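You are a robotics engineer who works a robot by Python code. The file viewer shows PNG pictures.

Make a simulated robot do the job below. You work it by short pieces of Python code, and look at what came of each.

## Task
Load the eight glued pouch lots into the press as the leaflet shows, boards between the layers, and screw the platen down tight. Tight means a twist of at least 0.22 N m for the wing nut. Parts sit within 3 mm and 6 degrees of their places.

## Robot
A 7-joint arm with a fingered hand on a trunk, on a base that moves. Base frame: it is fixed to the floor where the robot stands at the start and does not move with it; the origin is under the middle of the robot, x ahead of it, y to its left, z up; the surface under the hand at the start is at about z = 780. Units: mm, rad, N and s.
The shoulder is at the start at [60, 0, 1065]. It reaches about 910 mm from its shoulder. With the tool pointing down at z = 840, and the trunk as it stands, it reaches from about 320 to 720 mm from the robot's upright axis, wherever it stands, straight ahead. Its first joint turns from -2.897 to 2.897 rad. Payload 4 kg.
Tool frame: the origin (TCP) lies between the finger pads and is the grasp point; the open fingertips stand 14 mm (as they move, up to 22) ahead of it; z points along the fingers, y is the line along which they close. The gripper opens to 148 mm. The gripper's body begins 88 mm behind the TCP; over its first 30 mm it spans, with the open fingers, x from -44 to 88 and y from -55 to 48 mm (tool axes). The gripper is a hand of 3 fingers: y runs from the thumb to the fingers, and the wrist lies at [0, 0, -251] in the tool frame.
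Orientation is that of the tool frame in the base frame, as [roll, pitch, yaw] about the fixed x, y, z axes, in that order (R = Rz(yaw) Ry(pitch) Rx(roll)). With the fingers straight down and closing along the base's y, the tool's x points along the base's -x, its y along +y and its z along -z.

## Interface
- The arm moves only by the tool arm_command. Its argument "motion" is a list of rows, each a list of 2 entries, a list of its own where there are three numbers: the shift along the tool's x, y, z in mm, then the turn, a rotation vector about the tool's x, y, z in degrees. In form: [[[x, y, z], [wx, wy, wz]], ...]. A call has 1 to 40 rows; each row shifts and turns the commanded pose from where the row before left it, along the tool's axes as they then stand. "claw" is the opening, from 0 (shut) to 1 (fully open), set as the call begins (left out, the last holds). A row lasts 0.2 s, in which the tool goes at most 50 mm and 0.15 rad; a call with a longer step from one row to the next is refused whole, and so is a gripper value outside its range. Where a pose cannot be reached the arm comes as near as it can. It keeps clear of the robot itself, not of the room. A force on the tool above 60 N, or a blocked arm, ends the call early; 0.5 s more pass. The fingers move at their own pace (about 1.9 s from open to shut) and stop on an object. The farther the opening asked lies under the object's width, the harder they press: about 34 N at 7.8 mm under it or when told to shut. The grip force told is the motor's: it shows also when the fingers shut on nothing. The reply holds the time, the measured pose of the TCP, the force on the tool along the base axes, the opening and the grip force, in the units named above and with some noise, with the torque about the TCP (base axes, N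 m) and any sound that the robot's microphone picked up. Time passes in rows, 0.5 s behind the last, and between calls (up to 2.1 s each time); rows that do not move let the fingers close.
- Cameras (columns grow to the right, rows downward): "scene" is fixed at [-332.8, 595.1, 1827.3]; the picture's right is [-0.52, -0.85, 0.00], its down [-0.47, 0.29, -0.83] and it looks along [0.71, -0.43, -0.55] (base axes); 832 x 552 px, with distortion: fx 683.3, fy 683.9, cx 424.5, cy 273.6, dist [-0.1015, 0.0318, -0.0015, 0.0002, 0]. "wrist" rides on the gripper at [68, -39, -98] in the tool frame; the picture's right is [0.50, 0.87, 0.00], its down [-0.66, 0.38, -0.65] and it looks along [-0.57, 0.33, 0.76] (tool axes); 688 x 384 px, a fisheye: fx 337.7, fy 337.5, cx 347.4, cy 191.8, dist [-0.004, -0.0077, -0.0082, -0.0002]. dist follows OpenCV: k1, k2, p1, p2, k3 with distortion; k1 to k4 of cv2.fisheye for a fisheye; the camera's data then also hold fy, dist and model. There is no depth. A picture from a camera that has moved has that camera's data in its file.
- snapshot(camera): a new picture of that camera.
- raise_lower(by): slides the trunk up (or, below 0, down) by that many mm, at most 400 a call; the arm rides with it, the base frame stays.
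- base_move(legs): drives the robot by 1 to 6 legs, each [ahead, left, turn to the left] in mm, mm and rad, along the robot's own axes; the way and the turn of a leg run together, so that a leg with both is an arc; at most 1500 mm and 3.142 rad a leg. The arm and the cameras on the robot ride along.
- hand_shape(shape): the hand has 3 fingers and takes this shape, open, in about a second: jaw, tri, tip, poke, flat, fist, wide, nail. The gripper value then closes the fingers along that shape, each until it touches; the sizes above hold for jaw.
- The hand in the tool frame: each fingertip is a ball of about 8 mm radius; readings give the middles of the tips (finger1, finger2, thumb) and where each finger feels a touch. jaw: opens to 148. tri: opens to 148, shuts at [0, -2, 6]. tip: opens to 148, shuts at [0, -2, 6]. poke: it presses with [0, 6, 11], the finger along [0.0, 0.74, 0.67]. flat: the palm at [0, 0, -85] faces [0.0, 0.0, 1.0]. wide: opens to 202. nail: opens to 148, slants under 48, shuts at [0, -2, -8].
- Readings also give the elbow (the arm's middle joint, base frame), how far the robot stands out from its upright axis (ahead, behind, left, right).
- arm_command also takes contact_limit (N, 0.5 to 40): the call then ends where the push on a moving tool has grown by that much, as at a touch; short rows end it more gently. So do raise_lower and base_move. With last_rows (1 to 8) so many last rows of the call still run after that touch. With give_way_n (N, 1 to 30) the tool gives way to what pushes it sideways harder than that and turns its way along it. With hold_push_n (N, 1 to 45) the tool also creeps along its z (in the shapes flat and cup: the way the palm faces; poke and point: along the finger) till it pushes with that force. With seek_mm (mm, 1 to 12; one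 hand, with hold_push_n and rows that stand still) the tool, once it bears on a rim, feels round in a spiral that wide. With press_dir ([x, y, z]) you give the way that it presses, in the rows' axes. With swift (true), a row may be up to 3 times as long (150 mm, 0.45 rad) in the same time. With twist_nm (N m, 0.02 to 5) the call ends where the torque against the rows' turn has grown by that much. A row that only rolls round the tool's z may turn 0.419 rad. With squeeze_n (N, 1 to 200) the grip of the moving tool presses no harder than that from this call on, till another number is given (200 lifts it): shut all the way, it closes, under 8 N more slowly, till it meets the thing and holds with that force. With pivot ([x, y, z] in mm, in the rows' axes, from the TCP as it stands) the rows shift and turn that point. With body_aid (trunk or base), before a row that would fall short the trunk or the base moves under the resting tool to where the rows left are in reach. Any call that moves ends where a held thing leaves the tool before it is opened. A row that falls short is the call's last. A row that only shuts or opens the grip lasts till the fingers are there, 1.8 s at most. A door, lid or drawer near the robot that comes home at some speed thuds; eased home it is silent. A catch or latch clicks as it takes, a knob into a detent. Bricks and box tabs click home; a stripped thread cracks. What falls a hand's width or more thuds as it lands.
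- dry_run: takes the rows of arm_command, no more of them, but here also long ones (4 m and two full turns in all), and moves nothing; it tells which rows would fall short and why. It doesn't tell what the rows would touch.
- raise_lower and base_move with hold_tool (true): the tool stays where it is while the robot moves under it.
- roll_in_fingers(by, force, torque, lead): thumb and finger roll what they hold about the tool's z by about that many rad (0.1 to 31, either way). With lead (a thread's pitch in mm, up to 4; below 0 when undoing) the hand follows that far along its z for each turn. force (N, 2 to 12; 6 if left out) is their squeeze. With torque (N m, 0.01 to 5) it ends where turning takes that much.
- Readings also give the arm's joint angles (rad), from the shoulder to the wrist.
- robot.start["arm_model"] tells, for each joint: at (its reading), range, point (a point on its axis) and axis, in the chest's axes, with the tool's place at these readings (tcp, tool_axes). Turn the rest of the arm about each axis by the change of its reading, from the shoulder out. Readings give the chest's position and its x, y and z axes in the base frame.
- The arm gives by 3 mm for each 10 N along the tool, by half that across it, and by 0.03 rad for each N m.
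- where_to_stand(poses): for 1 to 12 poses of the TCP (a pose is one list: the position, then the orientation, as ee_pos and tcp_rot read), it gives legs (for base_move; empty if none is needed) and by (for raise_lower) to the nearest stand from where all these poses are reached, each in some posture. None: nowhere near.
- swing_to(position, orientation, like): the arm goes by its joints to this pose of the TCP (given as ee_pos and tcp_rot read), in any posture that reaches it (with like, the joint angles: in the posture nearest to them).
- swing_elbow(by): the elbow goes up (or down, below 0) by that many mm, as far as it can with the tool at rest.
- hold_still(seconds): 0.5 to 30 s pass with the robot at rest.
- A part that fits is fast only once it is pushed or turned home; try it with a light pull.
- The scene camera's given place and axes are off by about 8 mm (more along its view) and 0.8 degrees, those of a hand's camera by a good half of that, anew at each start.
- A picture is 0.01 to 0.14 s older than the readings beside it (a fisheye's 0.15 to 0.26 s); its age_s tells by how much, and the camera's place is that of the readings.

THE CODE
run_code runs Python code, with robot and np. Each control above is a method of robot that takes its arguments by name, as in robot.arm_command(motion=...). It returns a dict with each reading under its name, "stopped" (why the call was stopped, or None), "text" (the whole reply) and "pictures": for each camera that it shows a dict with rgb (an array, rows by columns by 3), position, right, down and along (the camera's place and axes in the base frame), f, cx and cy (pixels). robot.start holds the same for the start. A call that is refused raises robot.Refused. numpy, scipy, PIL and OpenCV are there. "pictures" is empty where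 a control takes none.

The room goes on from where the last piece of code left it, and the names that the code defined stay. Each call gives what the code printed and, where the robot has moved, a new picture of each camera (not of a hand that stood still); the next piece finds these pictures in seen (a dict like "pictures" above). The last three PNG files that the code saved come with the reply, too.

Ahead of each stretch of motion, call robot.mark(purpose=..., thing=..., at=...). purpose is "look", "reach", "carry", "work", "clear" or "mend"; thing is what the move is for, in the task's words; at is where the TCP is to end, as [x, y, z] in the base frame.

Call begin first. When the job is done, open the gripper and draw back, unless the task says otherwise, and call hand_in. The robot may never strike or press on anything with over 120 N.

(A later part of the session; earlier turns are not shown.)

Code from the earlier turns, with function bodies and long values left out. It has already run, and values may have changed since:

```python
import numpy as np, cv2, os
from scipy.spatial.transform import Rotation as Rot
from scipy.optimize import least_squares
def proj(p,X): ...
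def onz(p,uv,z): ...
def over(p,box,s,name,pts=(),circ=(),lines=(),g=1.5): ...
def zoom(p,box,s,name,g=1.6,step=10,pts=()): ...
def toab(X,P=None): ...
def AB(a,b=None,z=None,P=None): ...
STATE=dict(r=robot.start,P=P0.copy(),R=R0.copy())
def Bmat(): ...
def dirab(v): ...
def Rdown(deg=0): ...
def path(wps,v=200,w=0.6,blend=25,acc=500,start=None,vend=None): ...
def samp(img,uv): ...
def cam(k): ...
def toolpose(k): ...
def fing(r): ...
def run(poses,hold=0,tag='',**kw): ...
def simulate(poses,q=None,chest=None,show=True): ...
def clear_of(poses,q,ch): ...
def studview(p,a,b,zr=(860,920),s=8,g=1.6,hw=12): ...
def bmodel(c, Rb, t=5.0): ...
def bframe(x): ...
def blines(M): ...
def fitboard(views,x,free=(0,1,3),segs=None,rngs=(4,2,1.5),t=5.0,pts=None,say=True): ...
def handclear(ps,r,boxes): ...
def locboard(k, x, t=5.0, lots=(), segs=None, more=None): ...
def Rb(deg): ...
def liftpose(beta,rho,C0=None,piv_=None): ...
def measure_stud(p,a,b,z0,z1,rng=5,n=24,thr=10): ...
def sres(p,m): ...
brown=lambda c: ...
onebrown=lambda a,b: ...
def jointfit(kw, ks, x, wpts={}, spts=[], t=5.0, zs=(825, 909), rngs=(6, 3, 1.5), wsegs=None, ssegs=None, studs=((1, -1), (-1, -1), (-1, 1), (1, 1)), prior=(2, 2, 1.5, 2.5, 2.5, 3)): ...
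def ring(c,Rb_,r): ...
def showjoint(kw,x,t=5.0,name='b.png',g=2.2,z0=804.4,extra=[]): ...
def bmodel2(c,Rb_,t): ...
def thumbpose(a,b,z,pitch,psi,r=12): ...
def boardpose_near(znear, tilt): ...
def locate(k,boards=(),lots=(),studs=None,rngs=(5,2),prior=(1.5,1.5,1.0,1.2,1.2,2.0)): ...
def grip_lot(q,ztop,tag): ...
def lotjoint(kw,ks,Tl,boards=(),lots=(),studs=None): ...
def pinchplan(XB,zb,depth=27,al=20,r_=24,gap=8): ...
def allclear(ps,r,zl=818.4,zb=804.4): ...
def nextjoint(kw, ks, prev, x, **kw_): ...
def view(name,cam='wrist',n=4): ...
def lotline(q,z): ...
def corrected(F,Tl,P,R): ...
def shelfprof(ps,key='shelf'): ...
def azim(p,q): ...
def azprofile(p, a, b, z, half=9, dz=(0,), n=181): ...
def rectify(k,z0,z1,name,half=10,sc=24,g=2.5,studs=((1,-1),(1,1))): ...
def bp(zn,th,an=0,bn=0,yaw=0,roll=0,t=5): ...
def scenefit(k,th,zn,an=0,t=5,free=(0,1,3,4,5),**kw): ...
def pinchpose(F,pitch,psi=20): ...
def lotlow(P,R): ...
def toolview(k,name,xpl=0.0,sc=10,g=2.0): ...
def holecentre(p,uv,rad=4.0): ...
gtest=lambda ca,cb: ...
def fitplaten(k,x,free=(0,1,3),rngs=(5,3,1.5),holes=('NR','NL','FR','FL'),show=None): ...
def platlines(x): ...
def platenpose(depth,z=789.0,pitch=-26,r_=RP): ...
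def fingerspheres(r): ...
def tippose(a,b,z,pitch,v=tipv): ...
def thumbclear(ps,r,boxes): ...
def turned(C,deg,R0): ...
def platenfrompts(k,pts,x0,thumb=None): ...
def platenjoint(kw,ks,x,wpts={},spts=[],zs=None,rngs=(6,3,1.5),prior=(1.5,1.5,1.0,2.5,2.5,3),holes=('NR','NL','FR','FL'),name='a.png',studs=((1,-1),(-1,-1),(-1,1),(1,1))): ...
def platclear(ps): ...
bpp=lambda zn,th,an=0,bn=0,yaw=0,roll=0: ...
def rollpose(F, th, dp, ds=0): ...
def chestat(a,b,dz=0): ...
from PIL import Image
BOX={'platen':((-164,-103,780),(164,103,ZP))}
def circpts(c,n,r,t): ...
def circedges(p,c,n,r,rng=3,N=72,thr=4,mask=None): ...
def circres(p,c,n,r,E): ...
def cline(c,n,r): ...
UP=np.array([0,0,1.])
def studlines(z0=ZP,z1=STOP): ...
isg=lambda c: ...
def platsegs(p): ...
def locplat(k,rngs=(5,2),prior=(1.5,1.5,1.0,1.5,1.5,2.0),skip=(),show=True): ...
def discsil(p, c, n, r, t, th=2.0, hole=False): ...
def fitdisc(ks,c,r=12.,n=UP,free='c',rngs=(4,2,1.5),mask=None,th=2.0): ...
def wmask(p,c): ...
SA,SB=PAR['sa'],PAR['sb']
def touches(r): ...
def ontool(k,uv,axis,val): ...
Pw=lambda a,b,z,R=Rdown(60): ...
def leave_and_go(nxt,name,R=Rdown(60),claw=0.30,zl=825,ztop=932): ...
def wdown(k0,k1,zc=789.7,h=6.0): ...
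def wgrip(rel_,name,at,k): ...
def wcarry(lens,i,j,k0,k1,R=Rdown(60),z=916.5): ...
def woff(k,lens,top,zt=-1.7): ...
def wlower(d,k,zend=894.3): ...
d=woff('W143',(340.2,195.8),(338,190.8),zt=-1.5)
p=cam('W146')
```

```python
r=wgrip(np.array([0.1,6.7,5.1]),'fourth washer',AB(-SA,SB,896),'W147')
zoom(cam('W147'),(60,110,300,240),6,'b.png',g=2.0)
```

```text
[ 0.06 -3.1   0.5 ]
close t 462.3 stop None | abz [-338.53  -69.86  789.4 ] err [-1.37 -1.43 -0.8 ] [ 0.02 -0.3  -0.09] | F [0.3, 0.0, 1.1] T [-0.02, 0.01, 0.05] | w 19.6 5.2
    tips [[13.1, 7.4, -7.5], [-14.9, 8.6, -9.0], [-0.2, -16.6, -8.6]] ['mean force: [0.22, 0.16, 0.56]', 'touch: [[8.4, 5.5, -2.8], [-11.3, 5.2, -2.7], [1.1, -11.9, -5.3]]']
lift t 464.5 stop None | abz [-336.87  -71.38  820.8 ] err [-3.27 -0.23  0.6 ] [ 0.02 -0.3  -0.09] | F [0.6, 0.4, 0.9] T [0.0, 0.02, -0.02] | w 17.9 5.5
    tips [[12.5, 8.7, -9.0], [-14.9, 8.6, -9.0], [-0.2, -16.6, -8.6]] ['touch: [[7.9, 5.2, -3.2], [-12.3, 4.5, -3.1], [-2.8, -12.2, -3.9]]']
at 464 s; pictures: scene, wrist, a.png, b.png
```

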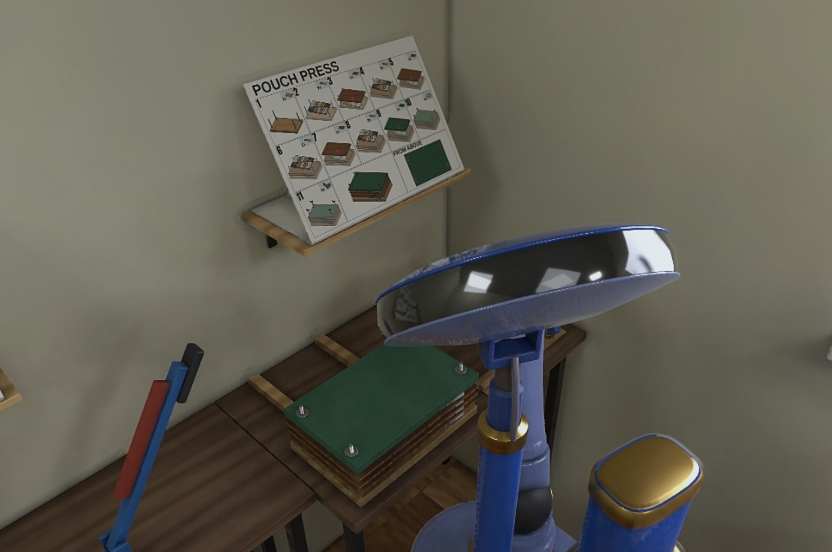

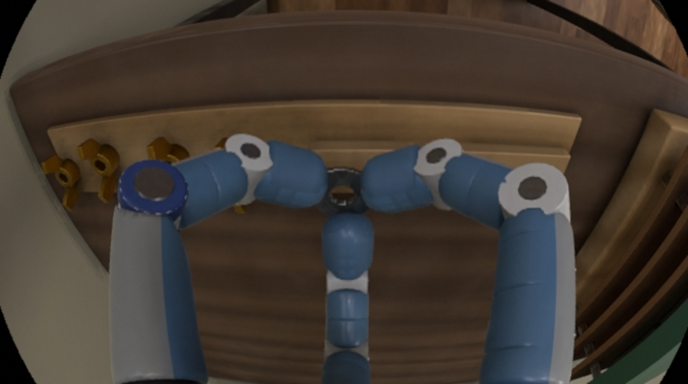

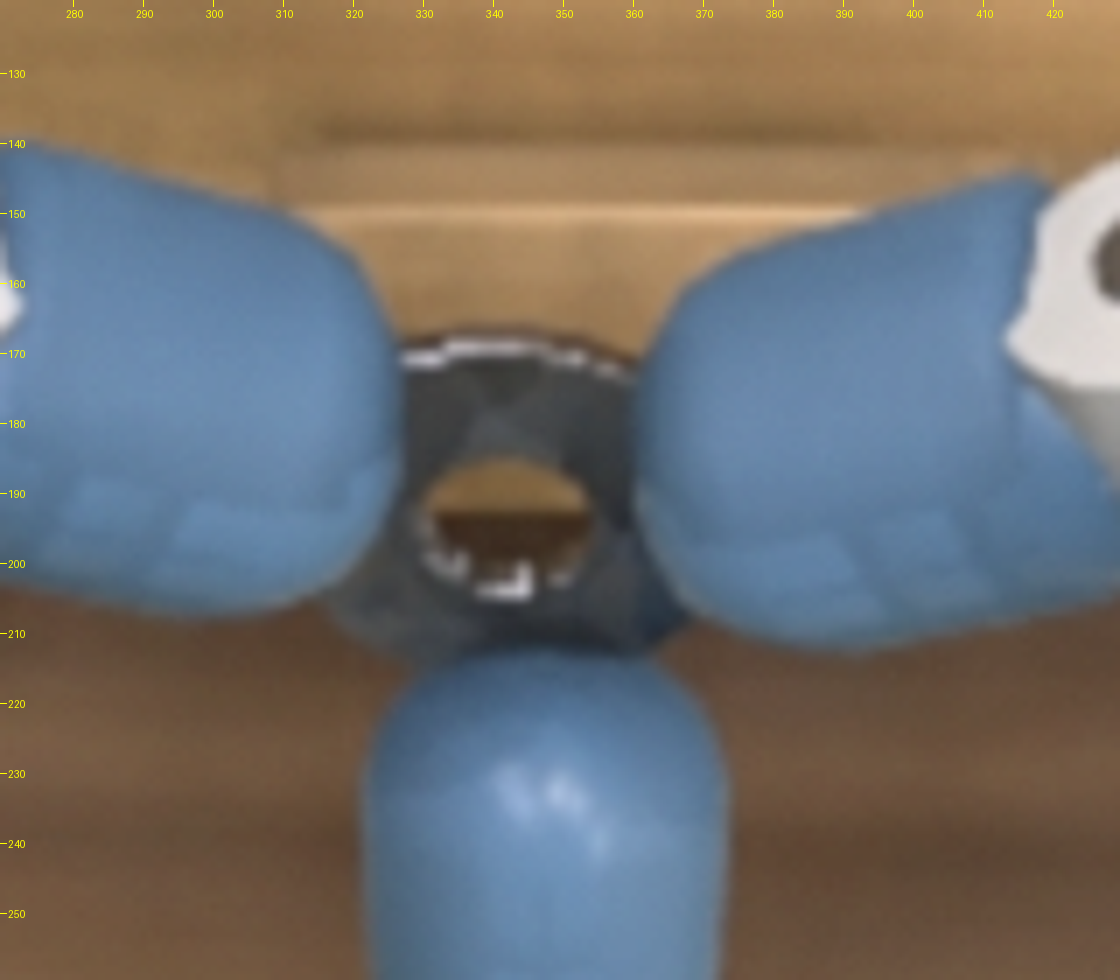

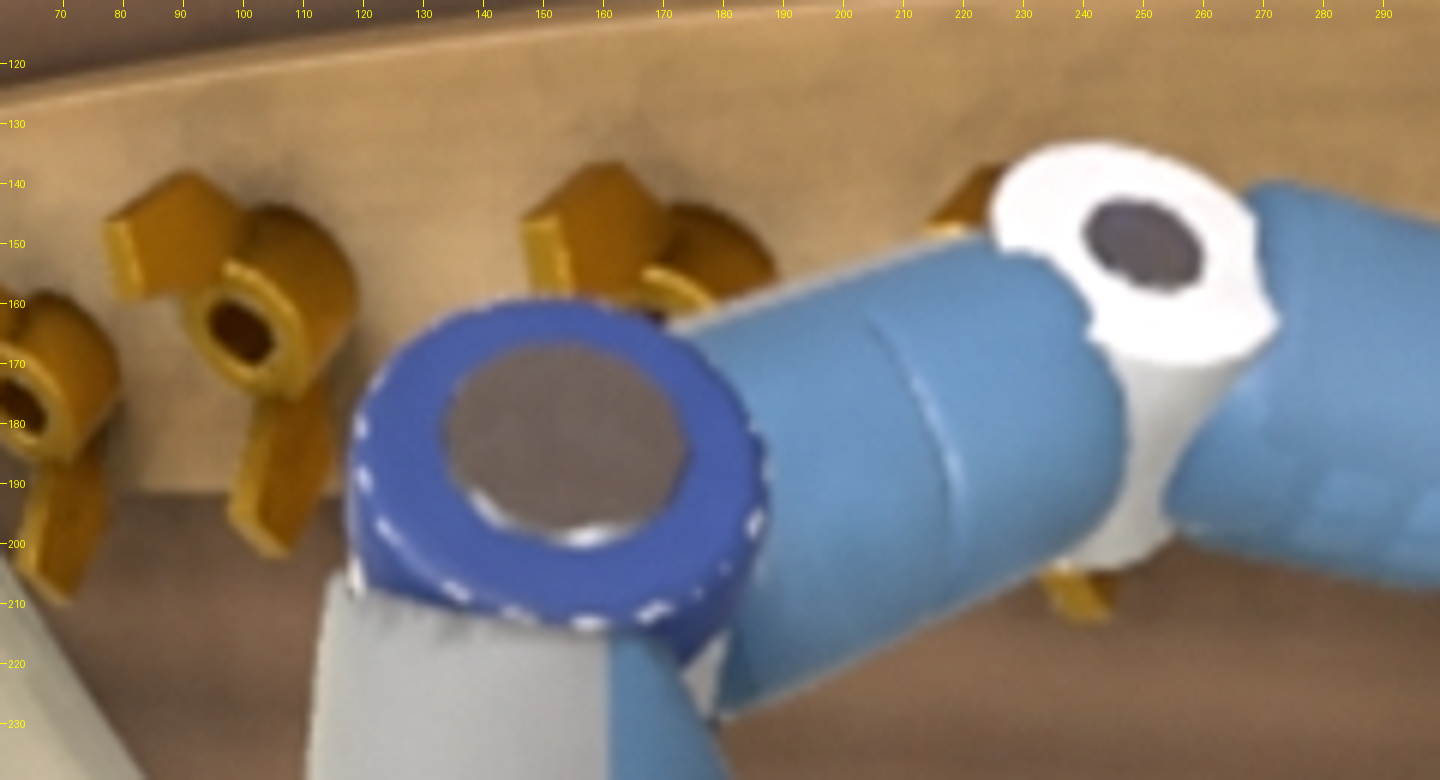

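```python
STATE['P']=STATE['P']+[-2.0,-0.8,-0.3]
lens=(342,193.2); R=Rdown(60); wt=ontool('W147',lens,2,-2.3); a0=toab(STATE['P']); Pw=lambda a,b,z:AB(a,b,z)-(R@wt)*[1,1,0]; z=916.5
ps=path([(AB(a0[0],a0[1],870),None),(AB(-250,-10,930),None),(Pw(-SA-18,SB-16,932),R),(Pw(-SA,SB,926),R),(Pw(-SA,SB,z+3),R)],v=150,blend=14,acc=300)+[(Pw(-SA,SB,z+1),R),(Pw(-SA,SB,z),R)]
simulate(ps); print(shelfprof(ps)); print(handclear(ps,20,BOX))
r=run(ps,hold=3,tag='over')
view('W148'); zoom(cam('W148'),(300,130,390,230),10,'a.png',g=1.8)
```

```text
ik err 0.1 limit gap 0.58 {'shelf': (15, 12, 24)} q [-0.    0.23 -0.14  1.52  0.03  1.39 -1.45] elbow [ -20. -233. 1189.]
[174. 167. 156. 140. 123. 108.  93.  77.  61.  44.  28.  17.  15.  15.  15.]
{'platen': (np.float64(9.6), 14, 0), 's-1-1': (np.float64(70.8), 7, 4), 's-11': (np.float64(4.2), 13, 6), 's1-1': (np.float64(258.1), 14, 4), 's11': (np.float64(237.2), 14, 4)}
over t 468.1 stop None | abz [-145.89   65.73  917.6 ] err [-0.76 -0.93  1.1 ] [ 0.02 -0.3  -0.09] | F [0.8, 0.7, -1.4] T [-0.02, -0.01, -0.01] | w 18.3 4.9
    tips [[11.7, 7.6, -8.7], [-13.8, 7.6, -8.8], [-0.2, -16.6, -8.6]] ['mean force: [0.06, -0.05, -0.16]', 'touch: [[8.8, 3.2, -2.9], [-11.0, 4.9, -2.9], [1.0, -12.8, -2.8]]']
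at 468 s; pictures: scene, wrist, a.png
```

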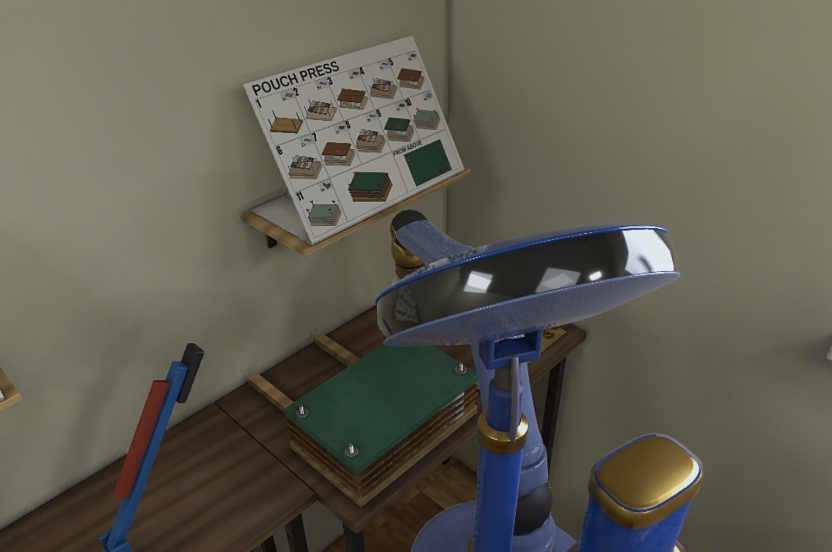

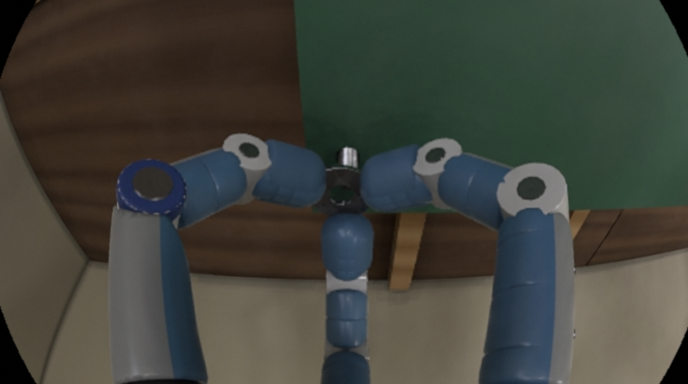

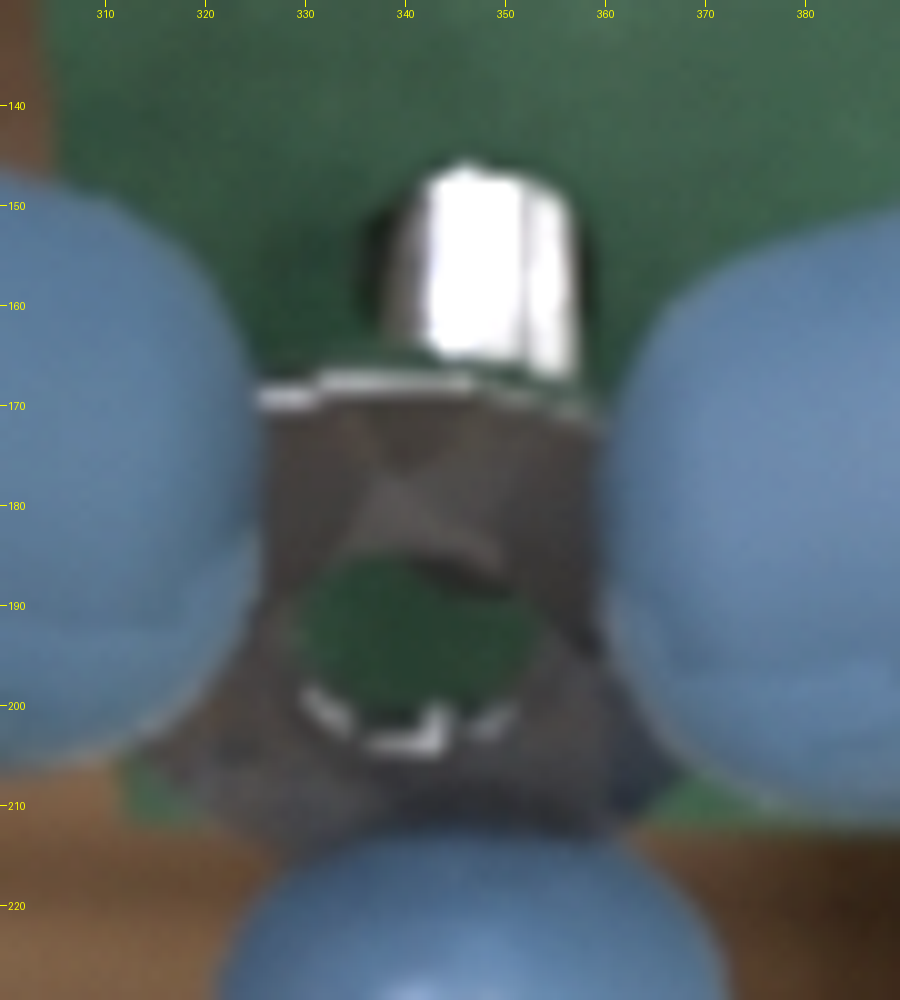

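```python
d=woff('W148',(341.2,192.8),(347.7,183.1),zt=-2.5)
r=wlower(d,'W149')
```

```text
tool [-145.77   66.06  916.05] z used 916.8253412567228 stud-washer [ 2.31  1.57 -7.53]
down t 470.2 stop stopped in row 8: the force on the tool changed by as much as was asked; the commanded pose now lies on the row's line, as far along as the tool got | abz [-143.11   68.47  908.4 ] err [ 0.25 -0.18 14.1 ] [ 0.02 -0.3  -0.09] | F [1.5, 0.3, 0.0] T [0.06, 0.01, -0.01] | w 18.4 5.0
    tips [[11.7, 7.6, -8.7], [-13.8, 7.6, -8.8], [-0.2, -16.6, -8.6]] ['touch: [[7.2, 3.8, -2.8], [-10.9, 4.8, -3.4], [0.0, -13.1, -2.4]]', "stopped in row 8: the force on the tool changed by as much as was asked; the commanded pose now lies on the row's line, as far along as the tool got"]
at 470 s; pictures: scene, wrist, a.png
```

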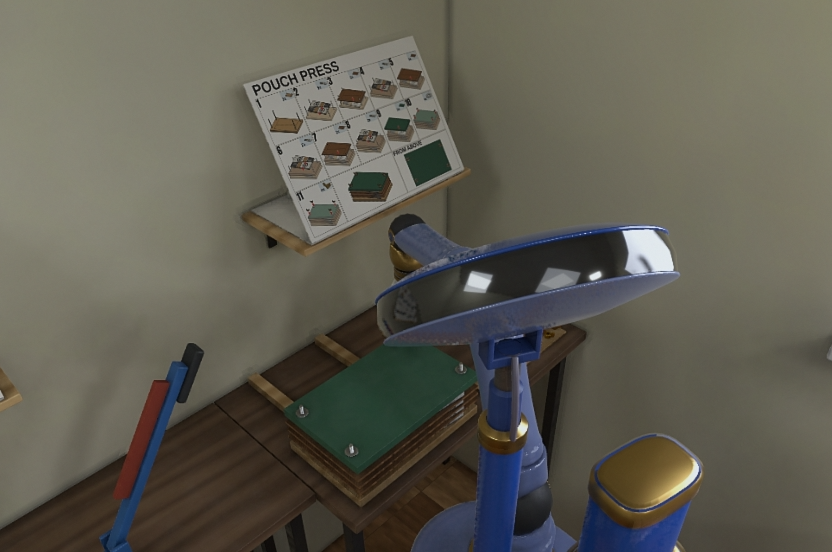

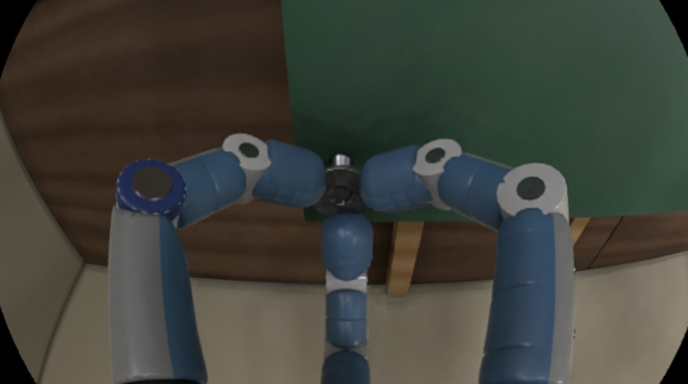

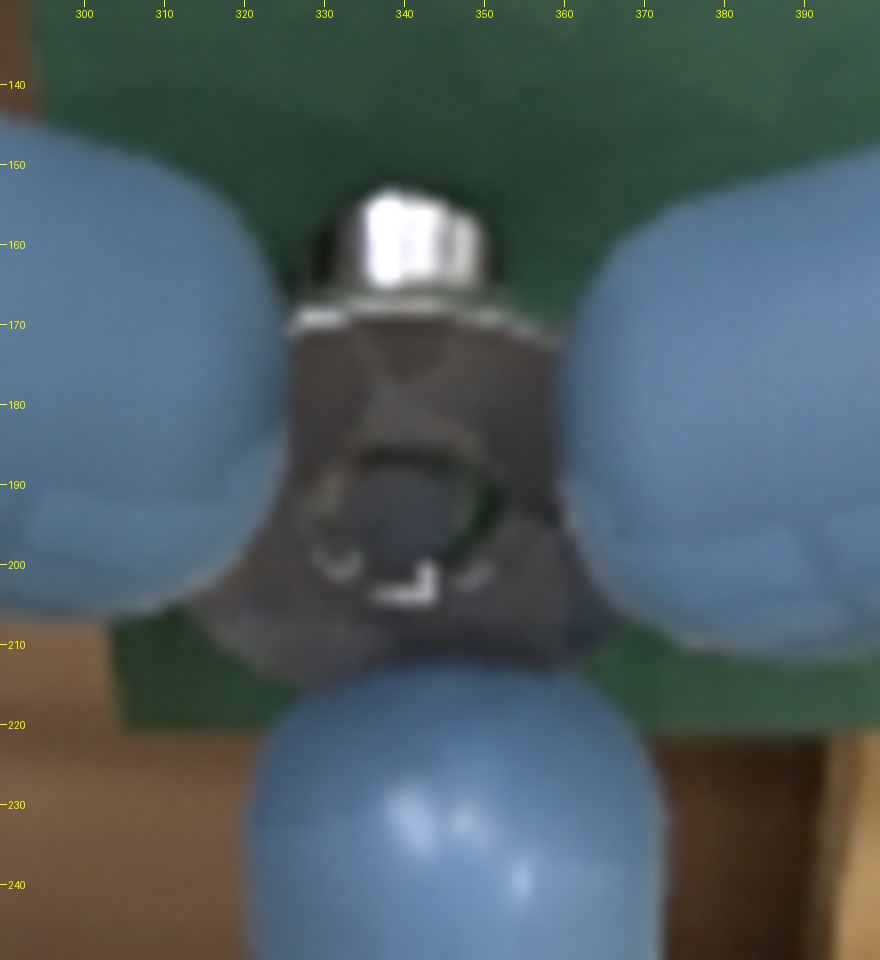

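```python
robot.mark(purpose='work',thing='fourth washer',at=[float(v) for v in np.r_[STATE['P'][:2],895]])
P0=STATE['P'].copy()
steps=[(-0.3,0.5,0.1),(-0.5,1.0,0),(-0.6,1.2,-0.6),(-0.6,1.3,-1.5),(-0.6,1.3,-3),(-0.6,1.1,-6),(-0.6,1.0,-10),(-0.6,1.0,-13.5)]
r=run([(P0+dirab(s),STATE['R']) for s in steps],hold=1,contact_limit=3.0,tag='ease')
view('W150'); zoom(cam('W150'),(290,130,400,250),8,'a.png',g=1.8)
```

```text
ease t 472.3 stop None | abz [-143.37   67.88  897.6 ] err [-1.62 -0.09  2.7 ] [0. 0. 0.] | F [-0.4, -0.6, 0.1] T [0.01, -0.04, 0.03] | w 18.0 4.7
    tips [[11.7, 7.6, -8.7], [-13.8, 7.6, -8.8], [-0.2, -16.6, -8.6]] ['touch: [[7.6, 4.0, -3.1], [-11.4, 4.7, -2.6], [-0.1, -12.9, -3.4]]']
at 472 s; pictures: scene, wrist, a.png
```

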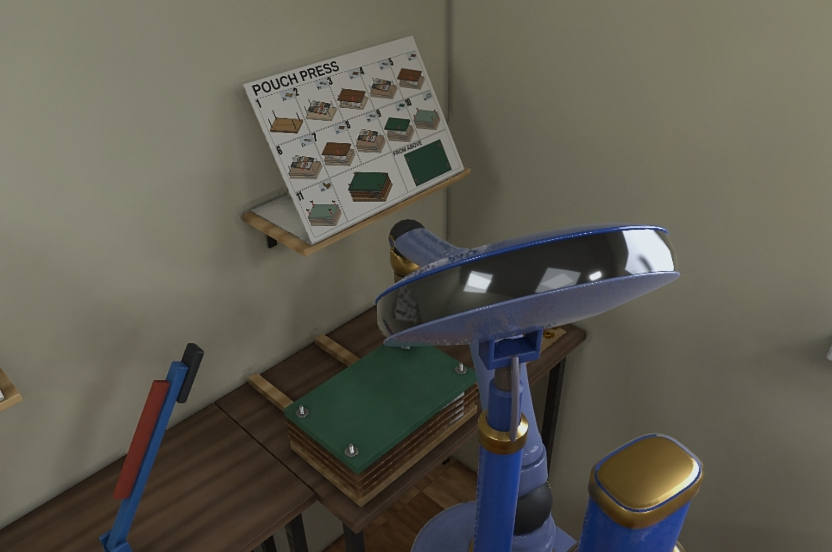

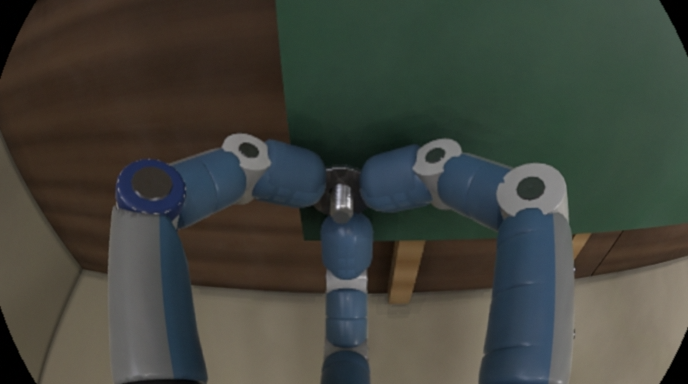

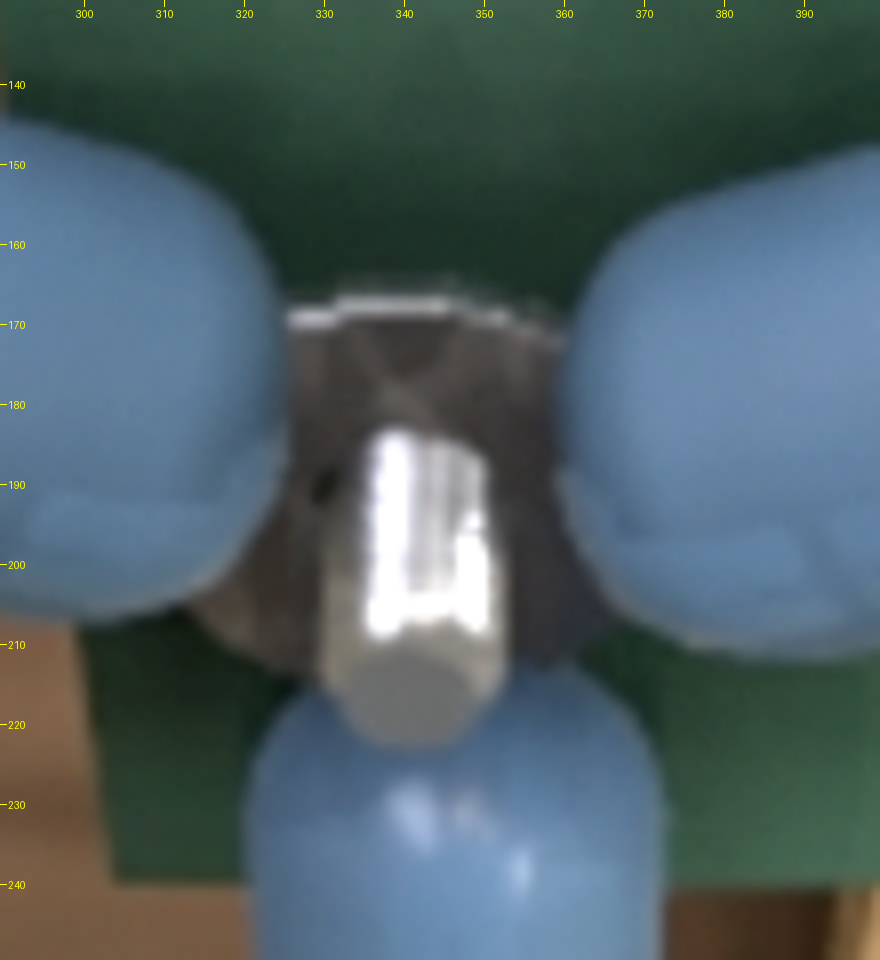

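```python
def montage(items,name):
    ims=[]
    for k,X,half,s in items:
        p=cam(k); u,v=proj(p,X).round().astype(int); zoom(p,(int(u-half),int(v-half),int(u+half),int(v+half)),s,'t.png',g=2.2,step=5); ims.append(Image.open('t.png').copy())
    W=Image.new('RGB',(sum(i.width for i in ims),max(i.height for i in ims))); x=0
    for i in ims: W.paste(i,(x,0)); x+=i.width
    W.save(name)
X3=onz(cam('W142'),(64.5,163.3),795)[0]; print(toab(X3))
montage([('W142',X3,36,11),('W147',X3,36,11)],'a.png')
X1=AB(-386,-70,795)
montage([('W88',X1,36,11),('W132',X1,36,11)],'b.png')
```

```text
[-471.92  -66.28  795.  ]
at 472 s; pictures: a.png, t.png, b.png
```

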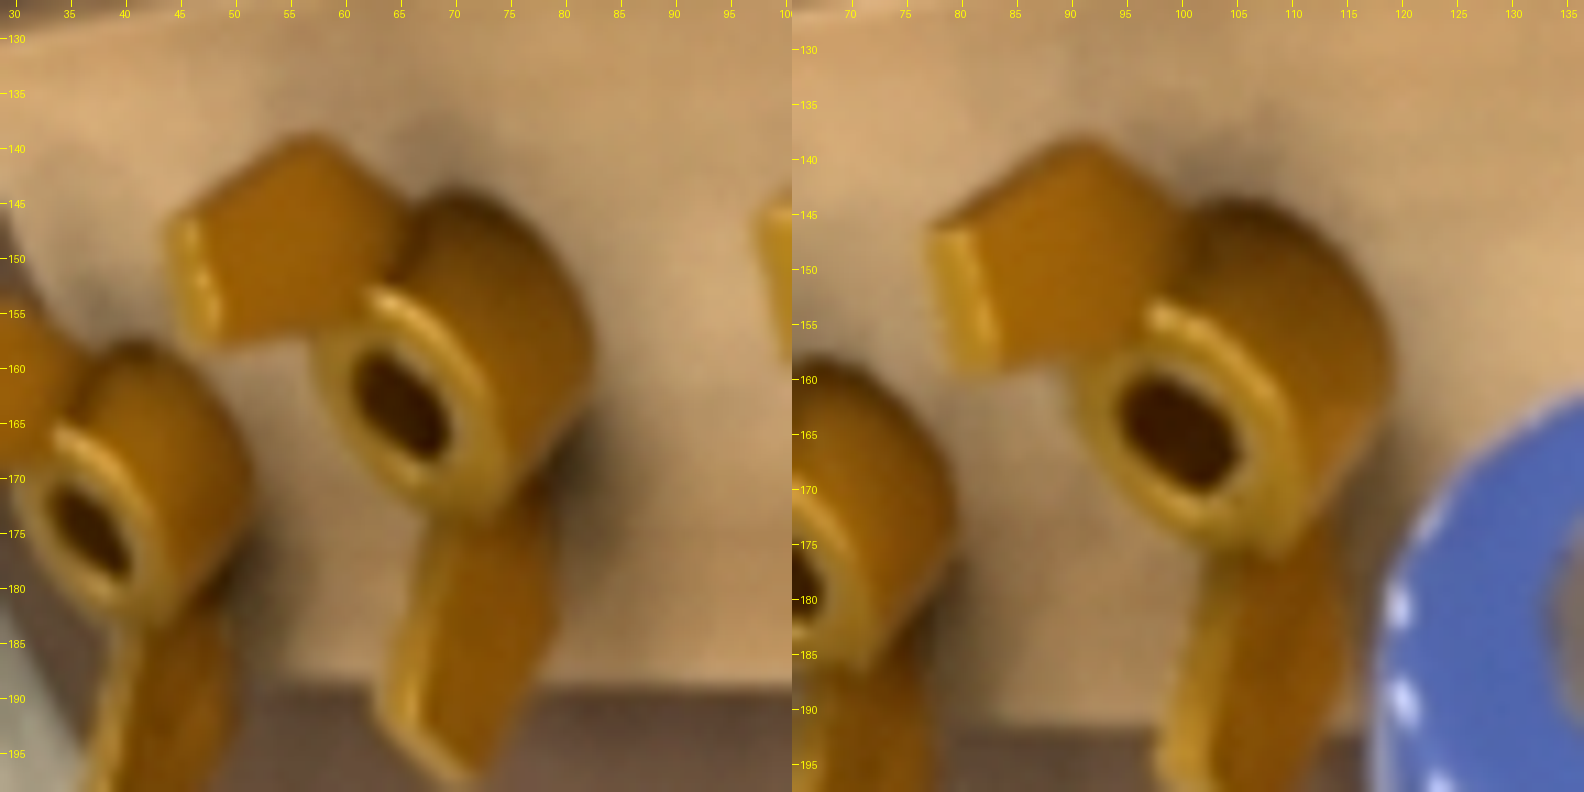

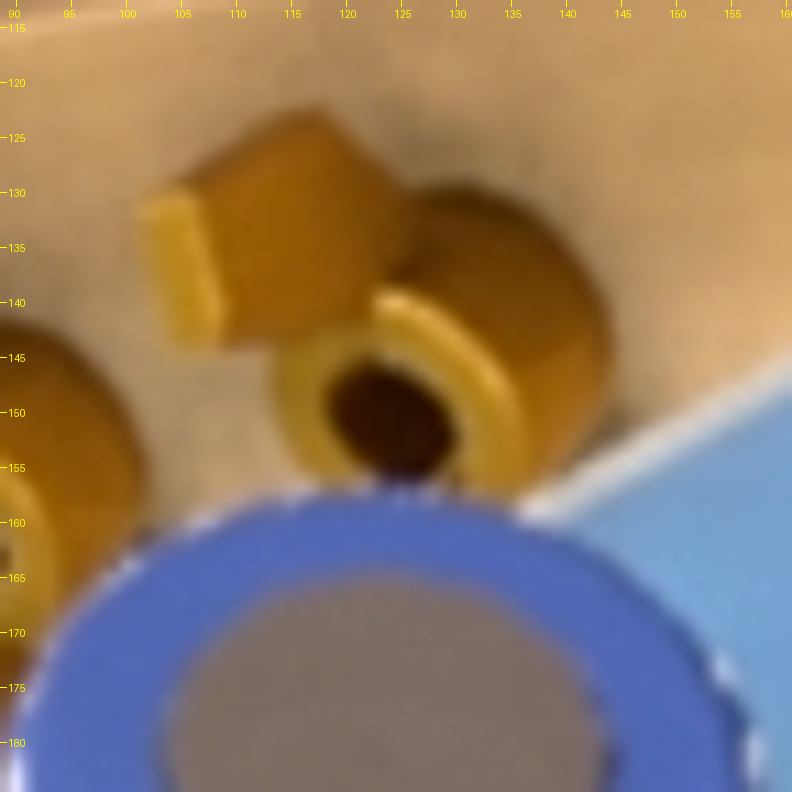

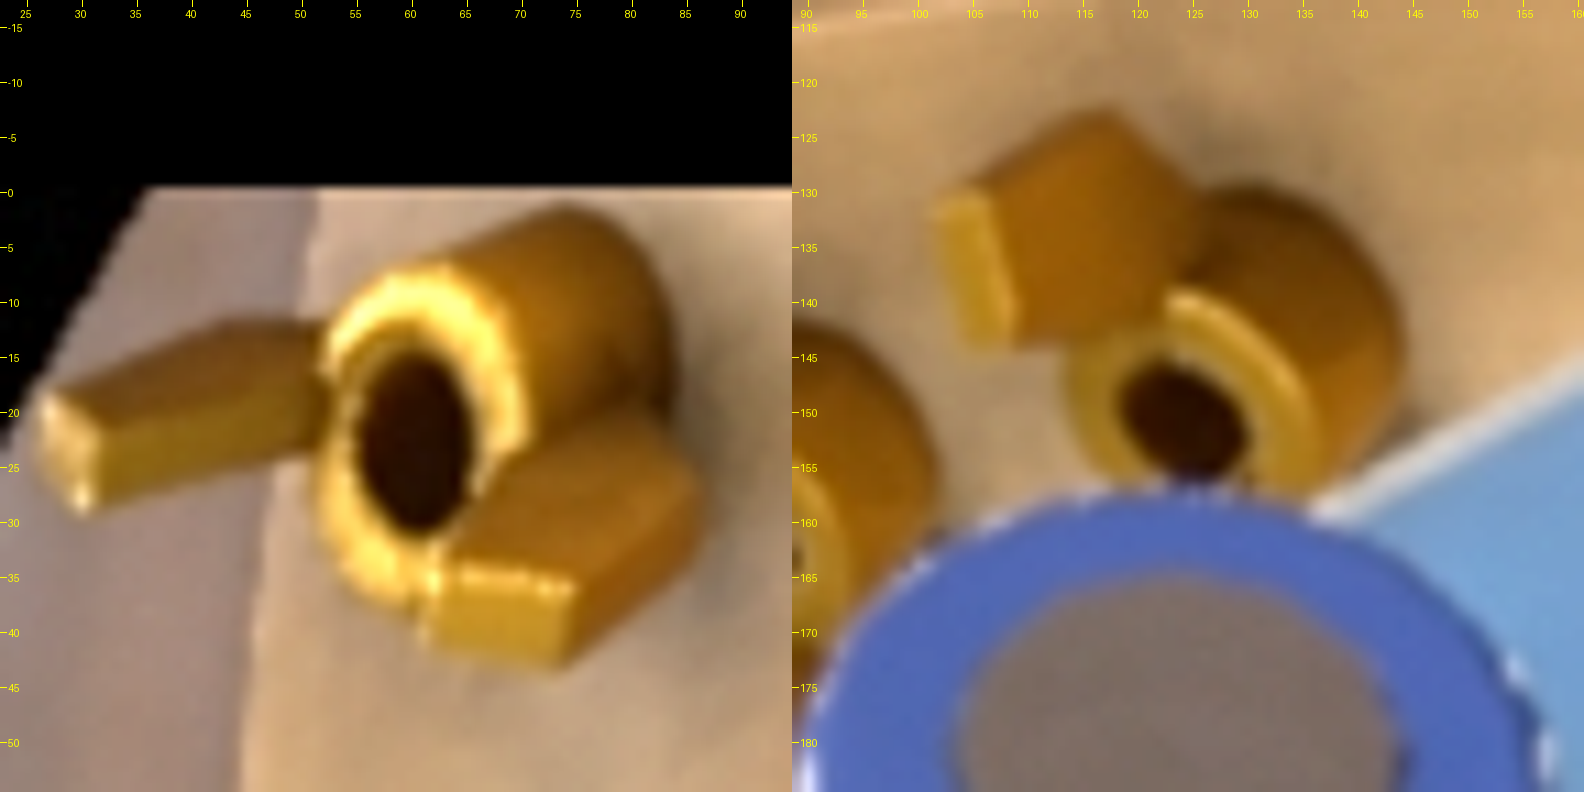

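```python
OBSN=[('W142',3,[('ol',-1,1,57.3,138.6),('ot',-1,1,46.2,146.2),('it',-1,1,49.2,158.2),('it',1,1,66.3,190.5),('ot',1,1,72.3,197.5),('ol',1,1,79.5,183.5),('ot',-1,-1,43.3,146.3),('it',-1,-1,46,158.5),('it',1,-1,62.6,190.8)],(65.0,163.6),[(70,143.6),(78,148),(82.7,158)],[(57,159),(62,170)],[(60.5,162),(63,158.6),(69.6,166),(67.5,168.6)]),
('W147',3,[('ol',-1,1,91.5,137.8),('ot',-1,1,80.8,146),('it',-1,1,83.5,159.3),('ot',-1,-1,76.8,146.3),('it',-1,-1,79.7,159.8)],(99.7,165),[(105,143.6),(114,148.5),(119.3,159)],[(89.5,161),(95,171.5)],[(94,163),(98,159.5),(105.3,167),(102,170.5)]),
('W132',1,[('ol',-1,1,118,122.3),('ot',-1,1,106,129.7),('it',-1,1,108.7,144),('ot',-1,-1,101.3,131),('it',-1,-1,104.3,144.7)],(123.8,151),[(129,129),(139,133.5),(144.2,144)],[(113,147),(117,156)],[(118,149),(123,145.2),(129.7,152.5)]),
('W88',1,[('ot',1,1,75,35.5),('it',1,1,61.5,34.3),('ol',1,1,86,24.5),('ot',1,-1,73.8,43.3),('it',1,-1,61,41),('ol',1,-1,86.5,33),('ot',-1,1,26.5,18),('it',-1,1,31.5,22.3),('ol',-1,1,43.5,11.7),('it',-1,-1,30.5,29.5)],(60.3,23),[(74,1),(81,6),(84.3,17)],[(51,28),(56,36.5)],[(55,23),(60.5,14.3),(65.6,23),(60.5,31.5)])]
names=['h','r0','r1','rh','t','uol','zol','uot','zot','uit','zit']; s0=[11,8,7,3.5,4,17,8,20,19,12,21]
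def nutpt(S,c,yaw,nm,su,st):
    y=np.radians(yaw); eu=dirab([np.sin(y),np.cos(y),0]); et=dirab([np.cos(y),-np.sin(y),0])
    return c+su*S['u'+nm]*eu+st*S['t']/2*et+[0,0,S['z'+nm]]
def cdist(p,c,r,uv):
    Q=proj(p,circpts(c,UP,r,np.linspace(0,2*np.pi,400))); c0=proj(p,c); out=[]
    for q in uv:
        d=np.linalg.norm(Q-q,axis=1); i=d.argmin(); T=Q[min(i+1,399)]-Q[max(i-1,0)]; n=np.array([-T[1],T[0]])/np.linalg.norm(T); out.append(n@(np.array(q)-Q[i]))
    return out
def fres(x):
    S=dict(zip(names,x[:11])); out=[]
    for j,(k,n,pts,hc,base,top,hole) in enumerate(OBSN):
        p=cam(k); c=AB(x[13+2*j],x[14+2*j],784); yaw=x[11+(n==1)]
        for nm,su,st,u,v in pts: out+=list(proj(p,nutpt(S,c,yaw,nm,su,st))-[u,v])
        out+=list(proj(p,c+[0,0,S['h']])-hc)+cdist(p,c,S['r0'],base)+cdist(p,c+[0,0,S['h']],S['r1'],top)+cdist(p,c+[0,0,S['h']],S['rh'],hole)
    return np.array(out)
sol=least_squares(fres,np.r_[s0,0,0,-472,-66,-472,-66,-386,-70,-386,-70],loss='soft_l1'); NS=dict(zip(names,sol.x[:11])); print({k:round(float(v),1) for k,v in NS.items()},sol.x[11:],np.abs(sol.fun).mean())
```

```text
{'h': 10.1, 'r0': 7.8, 'r1': 7.6, 'rh': 4.1, 't': 3.5, 'uol': 16.8, 'zol': 8.0, 'uot': 18.9, 'zot': 18.7, 'uit': 12.0, 'zit': 20.7} [   0.76    0.65 -472.86  -65.23 -475.19  -63.34 -388.48  -67.76 -388.11  -69.77] 0.25991210859471947
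at 472 s; pictures: none, as the robot has not moved
```

```python
STATE['P']=STATE['P']+[-0.8,0,1.2]
P0=STATE['P'].copy(); a0=toab(P0)
robot.mark(purpose='clear',thing='fourth washer',at=[float(v) for v in AB(a0[0],a0[1],925)])
r=run([(P0,STATE['R'])]*3+[(P0+[0,0,h],STATE['R']) for h in(5,14)],claw=0.30,tag='open')
robot.mark(purpose='reach',thing='first wing nut',at=[float(v) for v in AB(-389,-66,784)])
ps=path([(AB(a0[0],a0[1]-3,928),Rdown(60)),(AB(-235,0,930),Rdown(15)),(AB(-340,-50,895),Rdown(-40)),(AB(-388,-66,850),Rdown(-90)),(AB(-388,-66,824),Rdown(-90))],v=150,w=0.7,blend=14)
q=simulate(ps); print(len(ps),shelfprof(ps).min())
r=run(ps,hold=3,claw=0.22,tag='to nut')
view('W151'); p=cam('W151'); zoom(p,(230,70,470,250),6,'a.png',g=1.8)
```

```text
open t 474.6 stop None | abz [-142.76   69.81  909.4 ] err [ 0.88  1.01 -0.7 ] [0. 0. 0.] | F [0.2, -0.2, -0.2] T [0.01, -0.01, 0.02] | w 46.5 0.0
    tips [[26.2, 15.2, -9.5], [-25.8, 15.3, -7.5], [-0.2, -30.1, -8.4]] []
ik err 0.2 limit gap 0.59 {'shelf': (16, 0, 24)} q [ 0.26  0.49 -0.63  1.52  0.3   1.22  0.37] elbow [ -98. -191. 1152.]
22 16.0
to nut t 479.7 stop None | abz [-387.76  -65.93  823.2 ] err [ 0.    0.25 -0.8 ] [-0.11  0.27 -0.09] | F [0.3, -0.1, -0.2] T [0.01, 0.03, 0.01] | w 32.5 0.1
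    tips [[20.4, 11.5, -8.5], [-21.2, 11.4, -7.8], [-0.3, -25.0, -8.7]] ['mean force: [-0.09, -0.46, 0.23]']
at 480 s; pictures: scene, wrist, a.png
```

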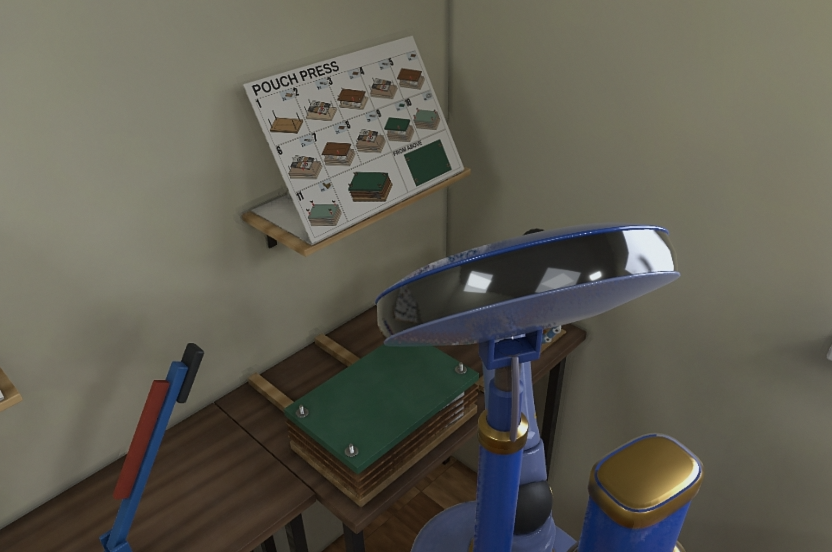

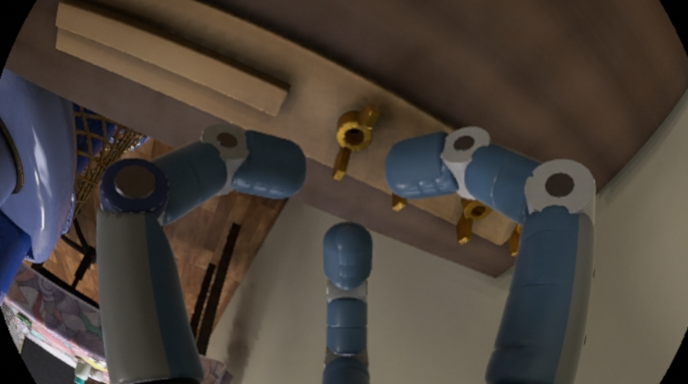

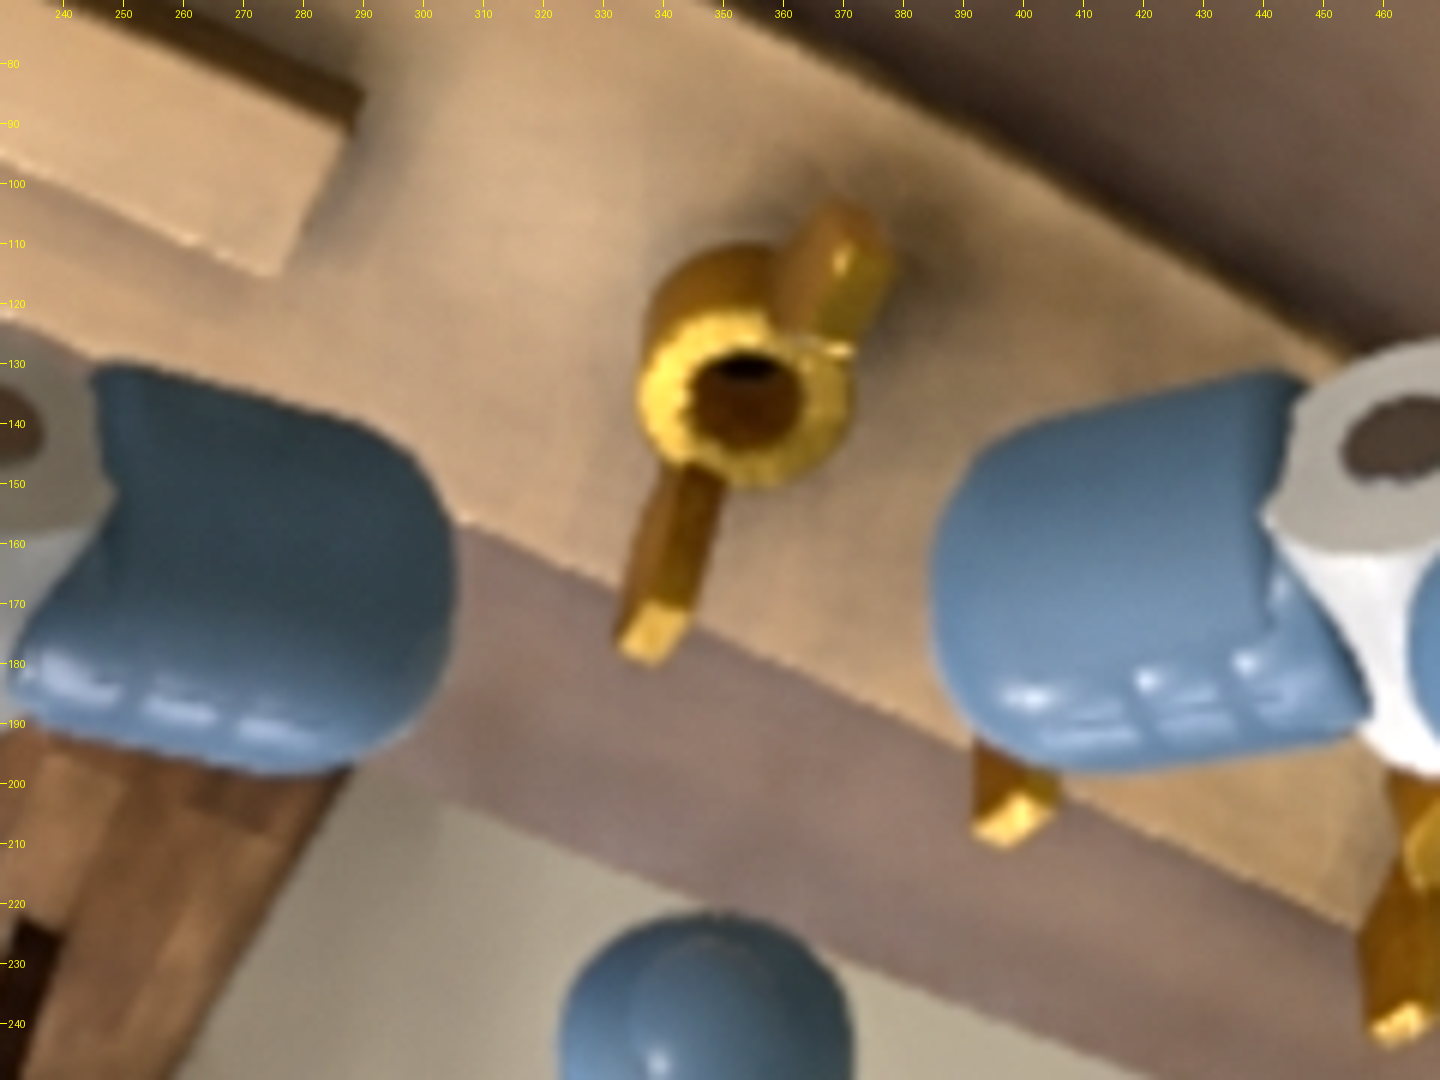

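```python
NH,NR_,NRH,NT=10.1,7.75,4.1,3.5
WP=np.array([(6.5,2.5),(16.8,8.0),(18.9,18.7),(12.0,20.7),(6.5,9.0)])
def nutedges():
    E=[]; t=np.linspace(0,2*np.pi,49)
    for r_,z_ in((NR_,NH),(NRH,NH),(NR_,0)):
        Q=np.c_[r_*np.cos(t),r_*np.sin(t),np.full(49,z_)]; E+=[(Q[i],Q[i+1]) for i in range(48)]
    for su in(-1,1):
        for st in(-1,1):
            for i in range(4): E.append((np.array([su*WP[i,0],st*NT/2,WP[i,1]]),np.array([su*WP[i+1,0],st*NT/2,WP[i+1,1]])))
        for i in(1,2,3): E.append((np.array([su*WP[i,0],-NT/2,WP[i,1]]),np.array([su*WP[i,0],NT/2,WP[i,1]])))
    X=[];T=[]
    for a,b in E:
        L=np.linalg.norm(b-a); n=max(1,int(round(L/1.1)))
        for s in (np.arange(n)+0.5)/n: X.append(a+s*(b-a)); T.append((b-a)/L)
    return np.array(X),np.array(T),E
NX,NTg,NE=nutedges()
def nutinside(X,m=0.15):
    rr=np.hypot(X[...,0],X[...,1]); ins=(rr<NR_-m)&(rr>NRH+m)&(X[...,2]>m)&(X[...,2]<NH-m)
    u=np.abs(X[...,0]); w=np.abs(X[...,1])<NT/2-m
    for i in range(5):
        a,b=WP[i],WP[(i+1)%5]; n=np.array([b[1]-a[1],a[0]-b[0]]); n/=np.linalg.norm(n); w&=((u-a[0])*n[0]+(X[...,2]-a[1])*n[1])<-m
    return ins|w
def nutvis(o):
    d=o-NX; d/=np.linalg.norm(d,axis=1,keepdims=True); return ~nutinside(NX[:,None]+np.arange(0,40,0.3)[None,:,None]*d[:,None]).any(1)
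def nutR(yaw): 
    y=np.radians(yaw); u=dirab([np.sin(y),np.cos(y),0]); return np.c_[u,np.cross(UP,u),UP]
brass=lambda c:(c[...,0]>1.15*c[...,1])&(c[...,2]<0.33*c[...,0])|((c[...,0]>=c[...,1])&(c[...,2]<0.45*c[...,0]))
def fitnut(k,c,Rn,free=(0,1,5),rngs=(5,3,1.5),show=None,prior=None,s=10):
    p=cam(k); x=np.zeros(6); free=list(free); pose=lambda x:(c+x[:3],Rot.from_rotvec(x[3:]*0.05).as_matrix()@Rn)
    for rng in rngs:
        c1,R1=pose(x); v=nutvis((p['position']-c1)@R1); X=NX[v]; uv=proj(p,c1+X@R1.T); T=proj(p,c1+(X+0.1*NTg[v])@R1.T)-uv; L=np.linalg.norm(T,axis=1); T/=L[:,None]; N=np.c_[-T[:,1],T[:,0]]
        ss=np.arange(-rng-1.5,rng+1.51,0.25); pr=np.mean([samp(p['rgb'],uv[:,None]+ss[None,:,None]*N[:,None]+kk*T[:,None]) for kk in(-0.6,0,0.6)],0)
        lg=np.log(np.maximum(pr,0)+12); g=np.zeros(pr.shape[:2]); g[:,2:-2]=np.linalg.norm(lg[:,4:]-lg[:,:-4],axis=-1)
        wgt=np.exp(-0.5*(ss/(1.2*rng))**2); i=np.argmax((g*wgt)[:,6:-6],1)+6; kk=np.arange(len(i)); A,B=pr[kk,i-6],pr[kk,i+6]
        blue=lambda c:(c[:,2]>1.1*c[:,0]); good=(g[kk,i]>0.12)&(i>6)&(i<len(ss)-7)&(brass(A)|brass(B))&~blue(A)&~blue(B)&(L>0.08)
        M=uv+ss[i][:,None]*N
        def f(y):
            xx=x.copy(); xx[free]=y; c2,R2=pose(xx); e=((proj(p,c2+X[good]@R2.T)-M[good])*N[good]).sum(1)
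            return np.r_[e,xx/np.array(prior)*0.5] if prior is not None else e
        sol=least_squares(f,x[free],loss='cauchy',f_scale=1.0 if rng>2 else 0.5); x[free]=sol.x
    c1,R1=pose(x); u=Bmat().T@R1[:,0]; n=Bmat().T@R1[:,2]
    print('nut',toab(c1),'yaw',np.degrees(np.arctan2(u[0],u[1])).round(1),'tilt a,b',np.degrees(n[:2]).round(1),'n',good.sum(),'res',np.median(abs(sol.fun)).round(2))
    if show: nutshow(k,c1,R1,show,s)
    return c1,R1
def nutshow(k,c1,R1,name,s=10,half=52,extra=()):
    p=cam(k); v=nutvis((p['position']-c1)@R1); u0,v0=proj(p,c1+R1@[0,0,9]).round().astype(int)
    over(p,(int(u0-half),int(v0-half),int(u0+half),int(v0+half)),s,name,lines=[[c1+R1@(X-0.45*T),c1+R1@(X+0.45*T)] for X,T in zip(NX[v],NTg[v])]+list(extra),g=1.8)
p=cam('W151'); P,R=toolpose('W151'); c=onz(p,(353.7,136.3),794.1)[0]-[0,0,NH]
c1,R1=fitnut('W151',c,nutR(0),show='a.png'); c2,R2=fitnut('W151',c1,R1,free=(0,1,2,5)); print('tool',toab(P))
print('rail end',toab(onz(p,(288,91.5),791.8)[0]),toab(onz(p,(275,115.7),791.8)[0]))
print('wall',[toab(onz(p,uv,780)[0]).round(1) for uv in[(640,150),(600,192),(503,277)]])
zoom(p,(440,60,688,300),5,'b.png',g=1.8)
```

```text
nut [-389.63  -64.01  784.  ] yaw 4.2 tilt a,b [0. 0.] n 196 res 0.24
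nut [-389.22  -63.33  785.32] yaw 4.3 tilt a,b [0. 0.] n 195 res 0.24
tool [-387.65  -66.21  825.  ]
rail end [-354.97  -59.45  791.8 ] [-354.67  -72.94  791.8 ]
wall [array([-557.8,   25.4,  780. ]), array([-558.2,  -17.2,  780. ]), array([-562.2, -120.5,  780. ])]
at 480 s; pictures: a.png, b.png
```

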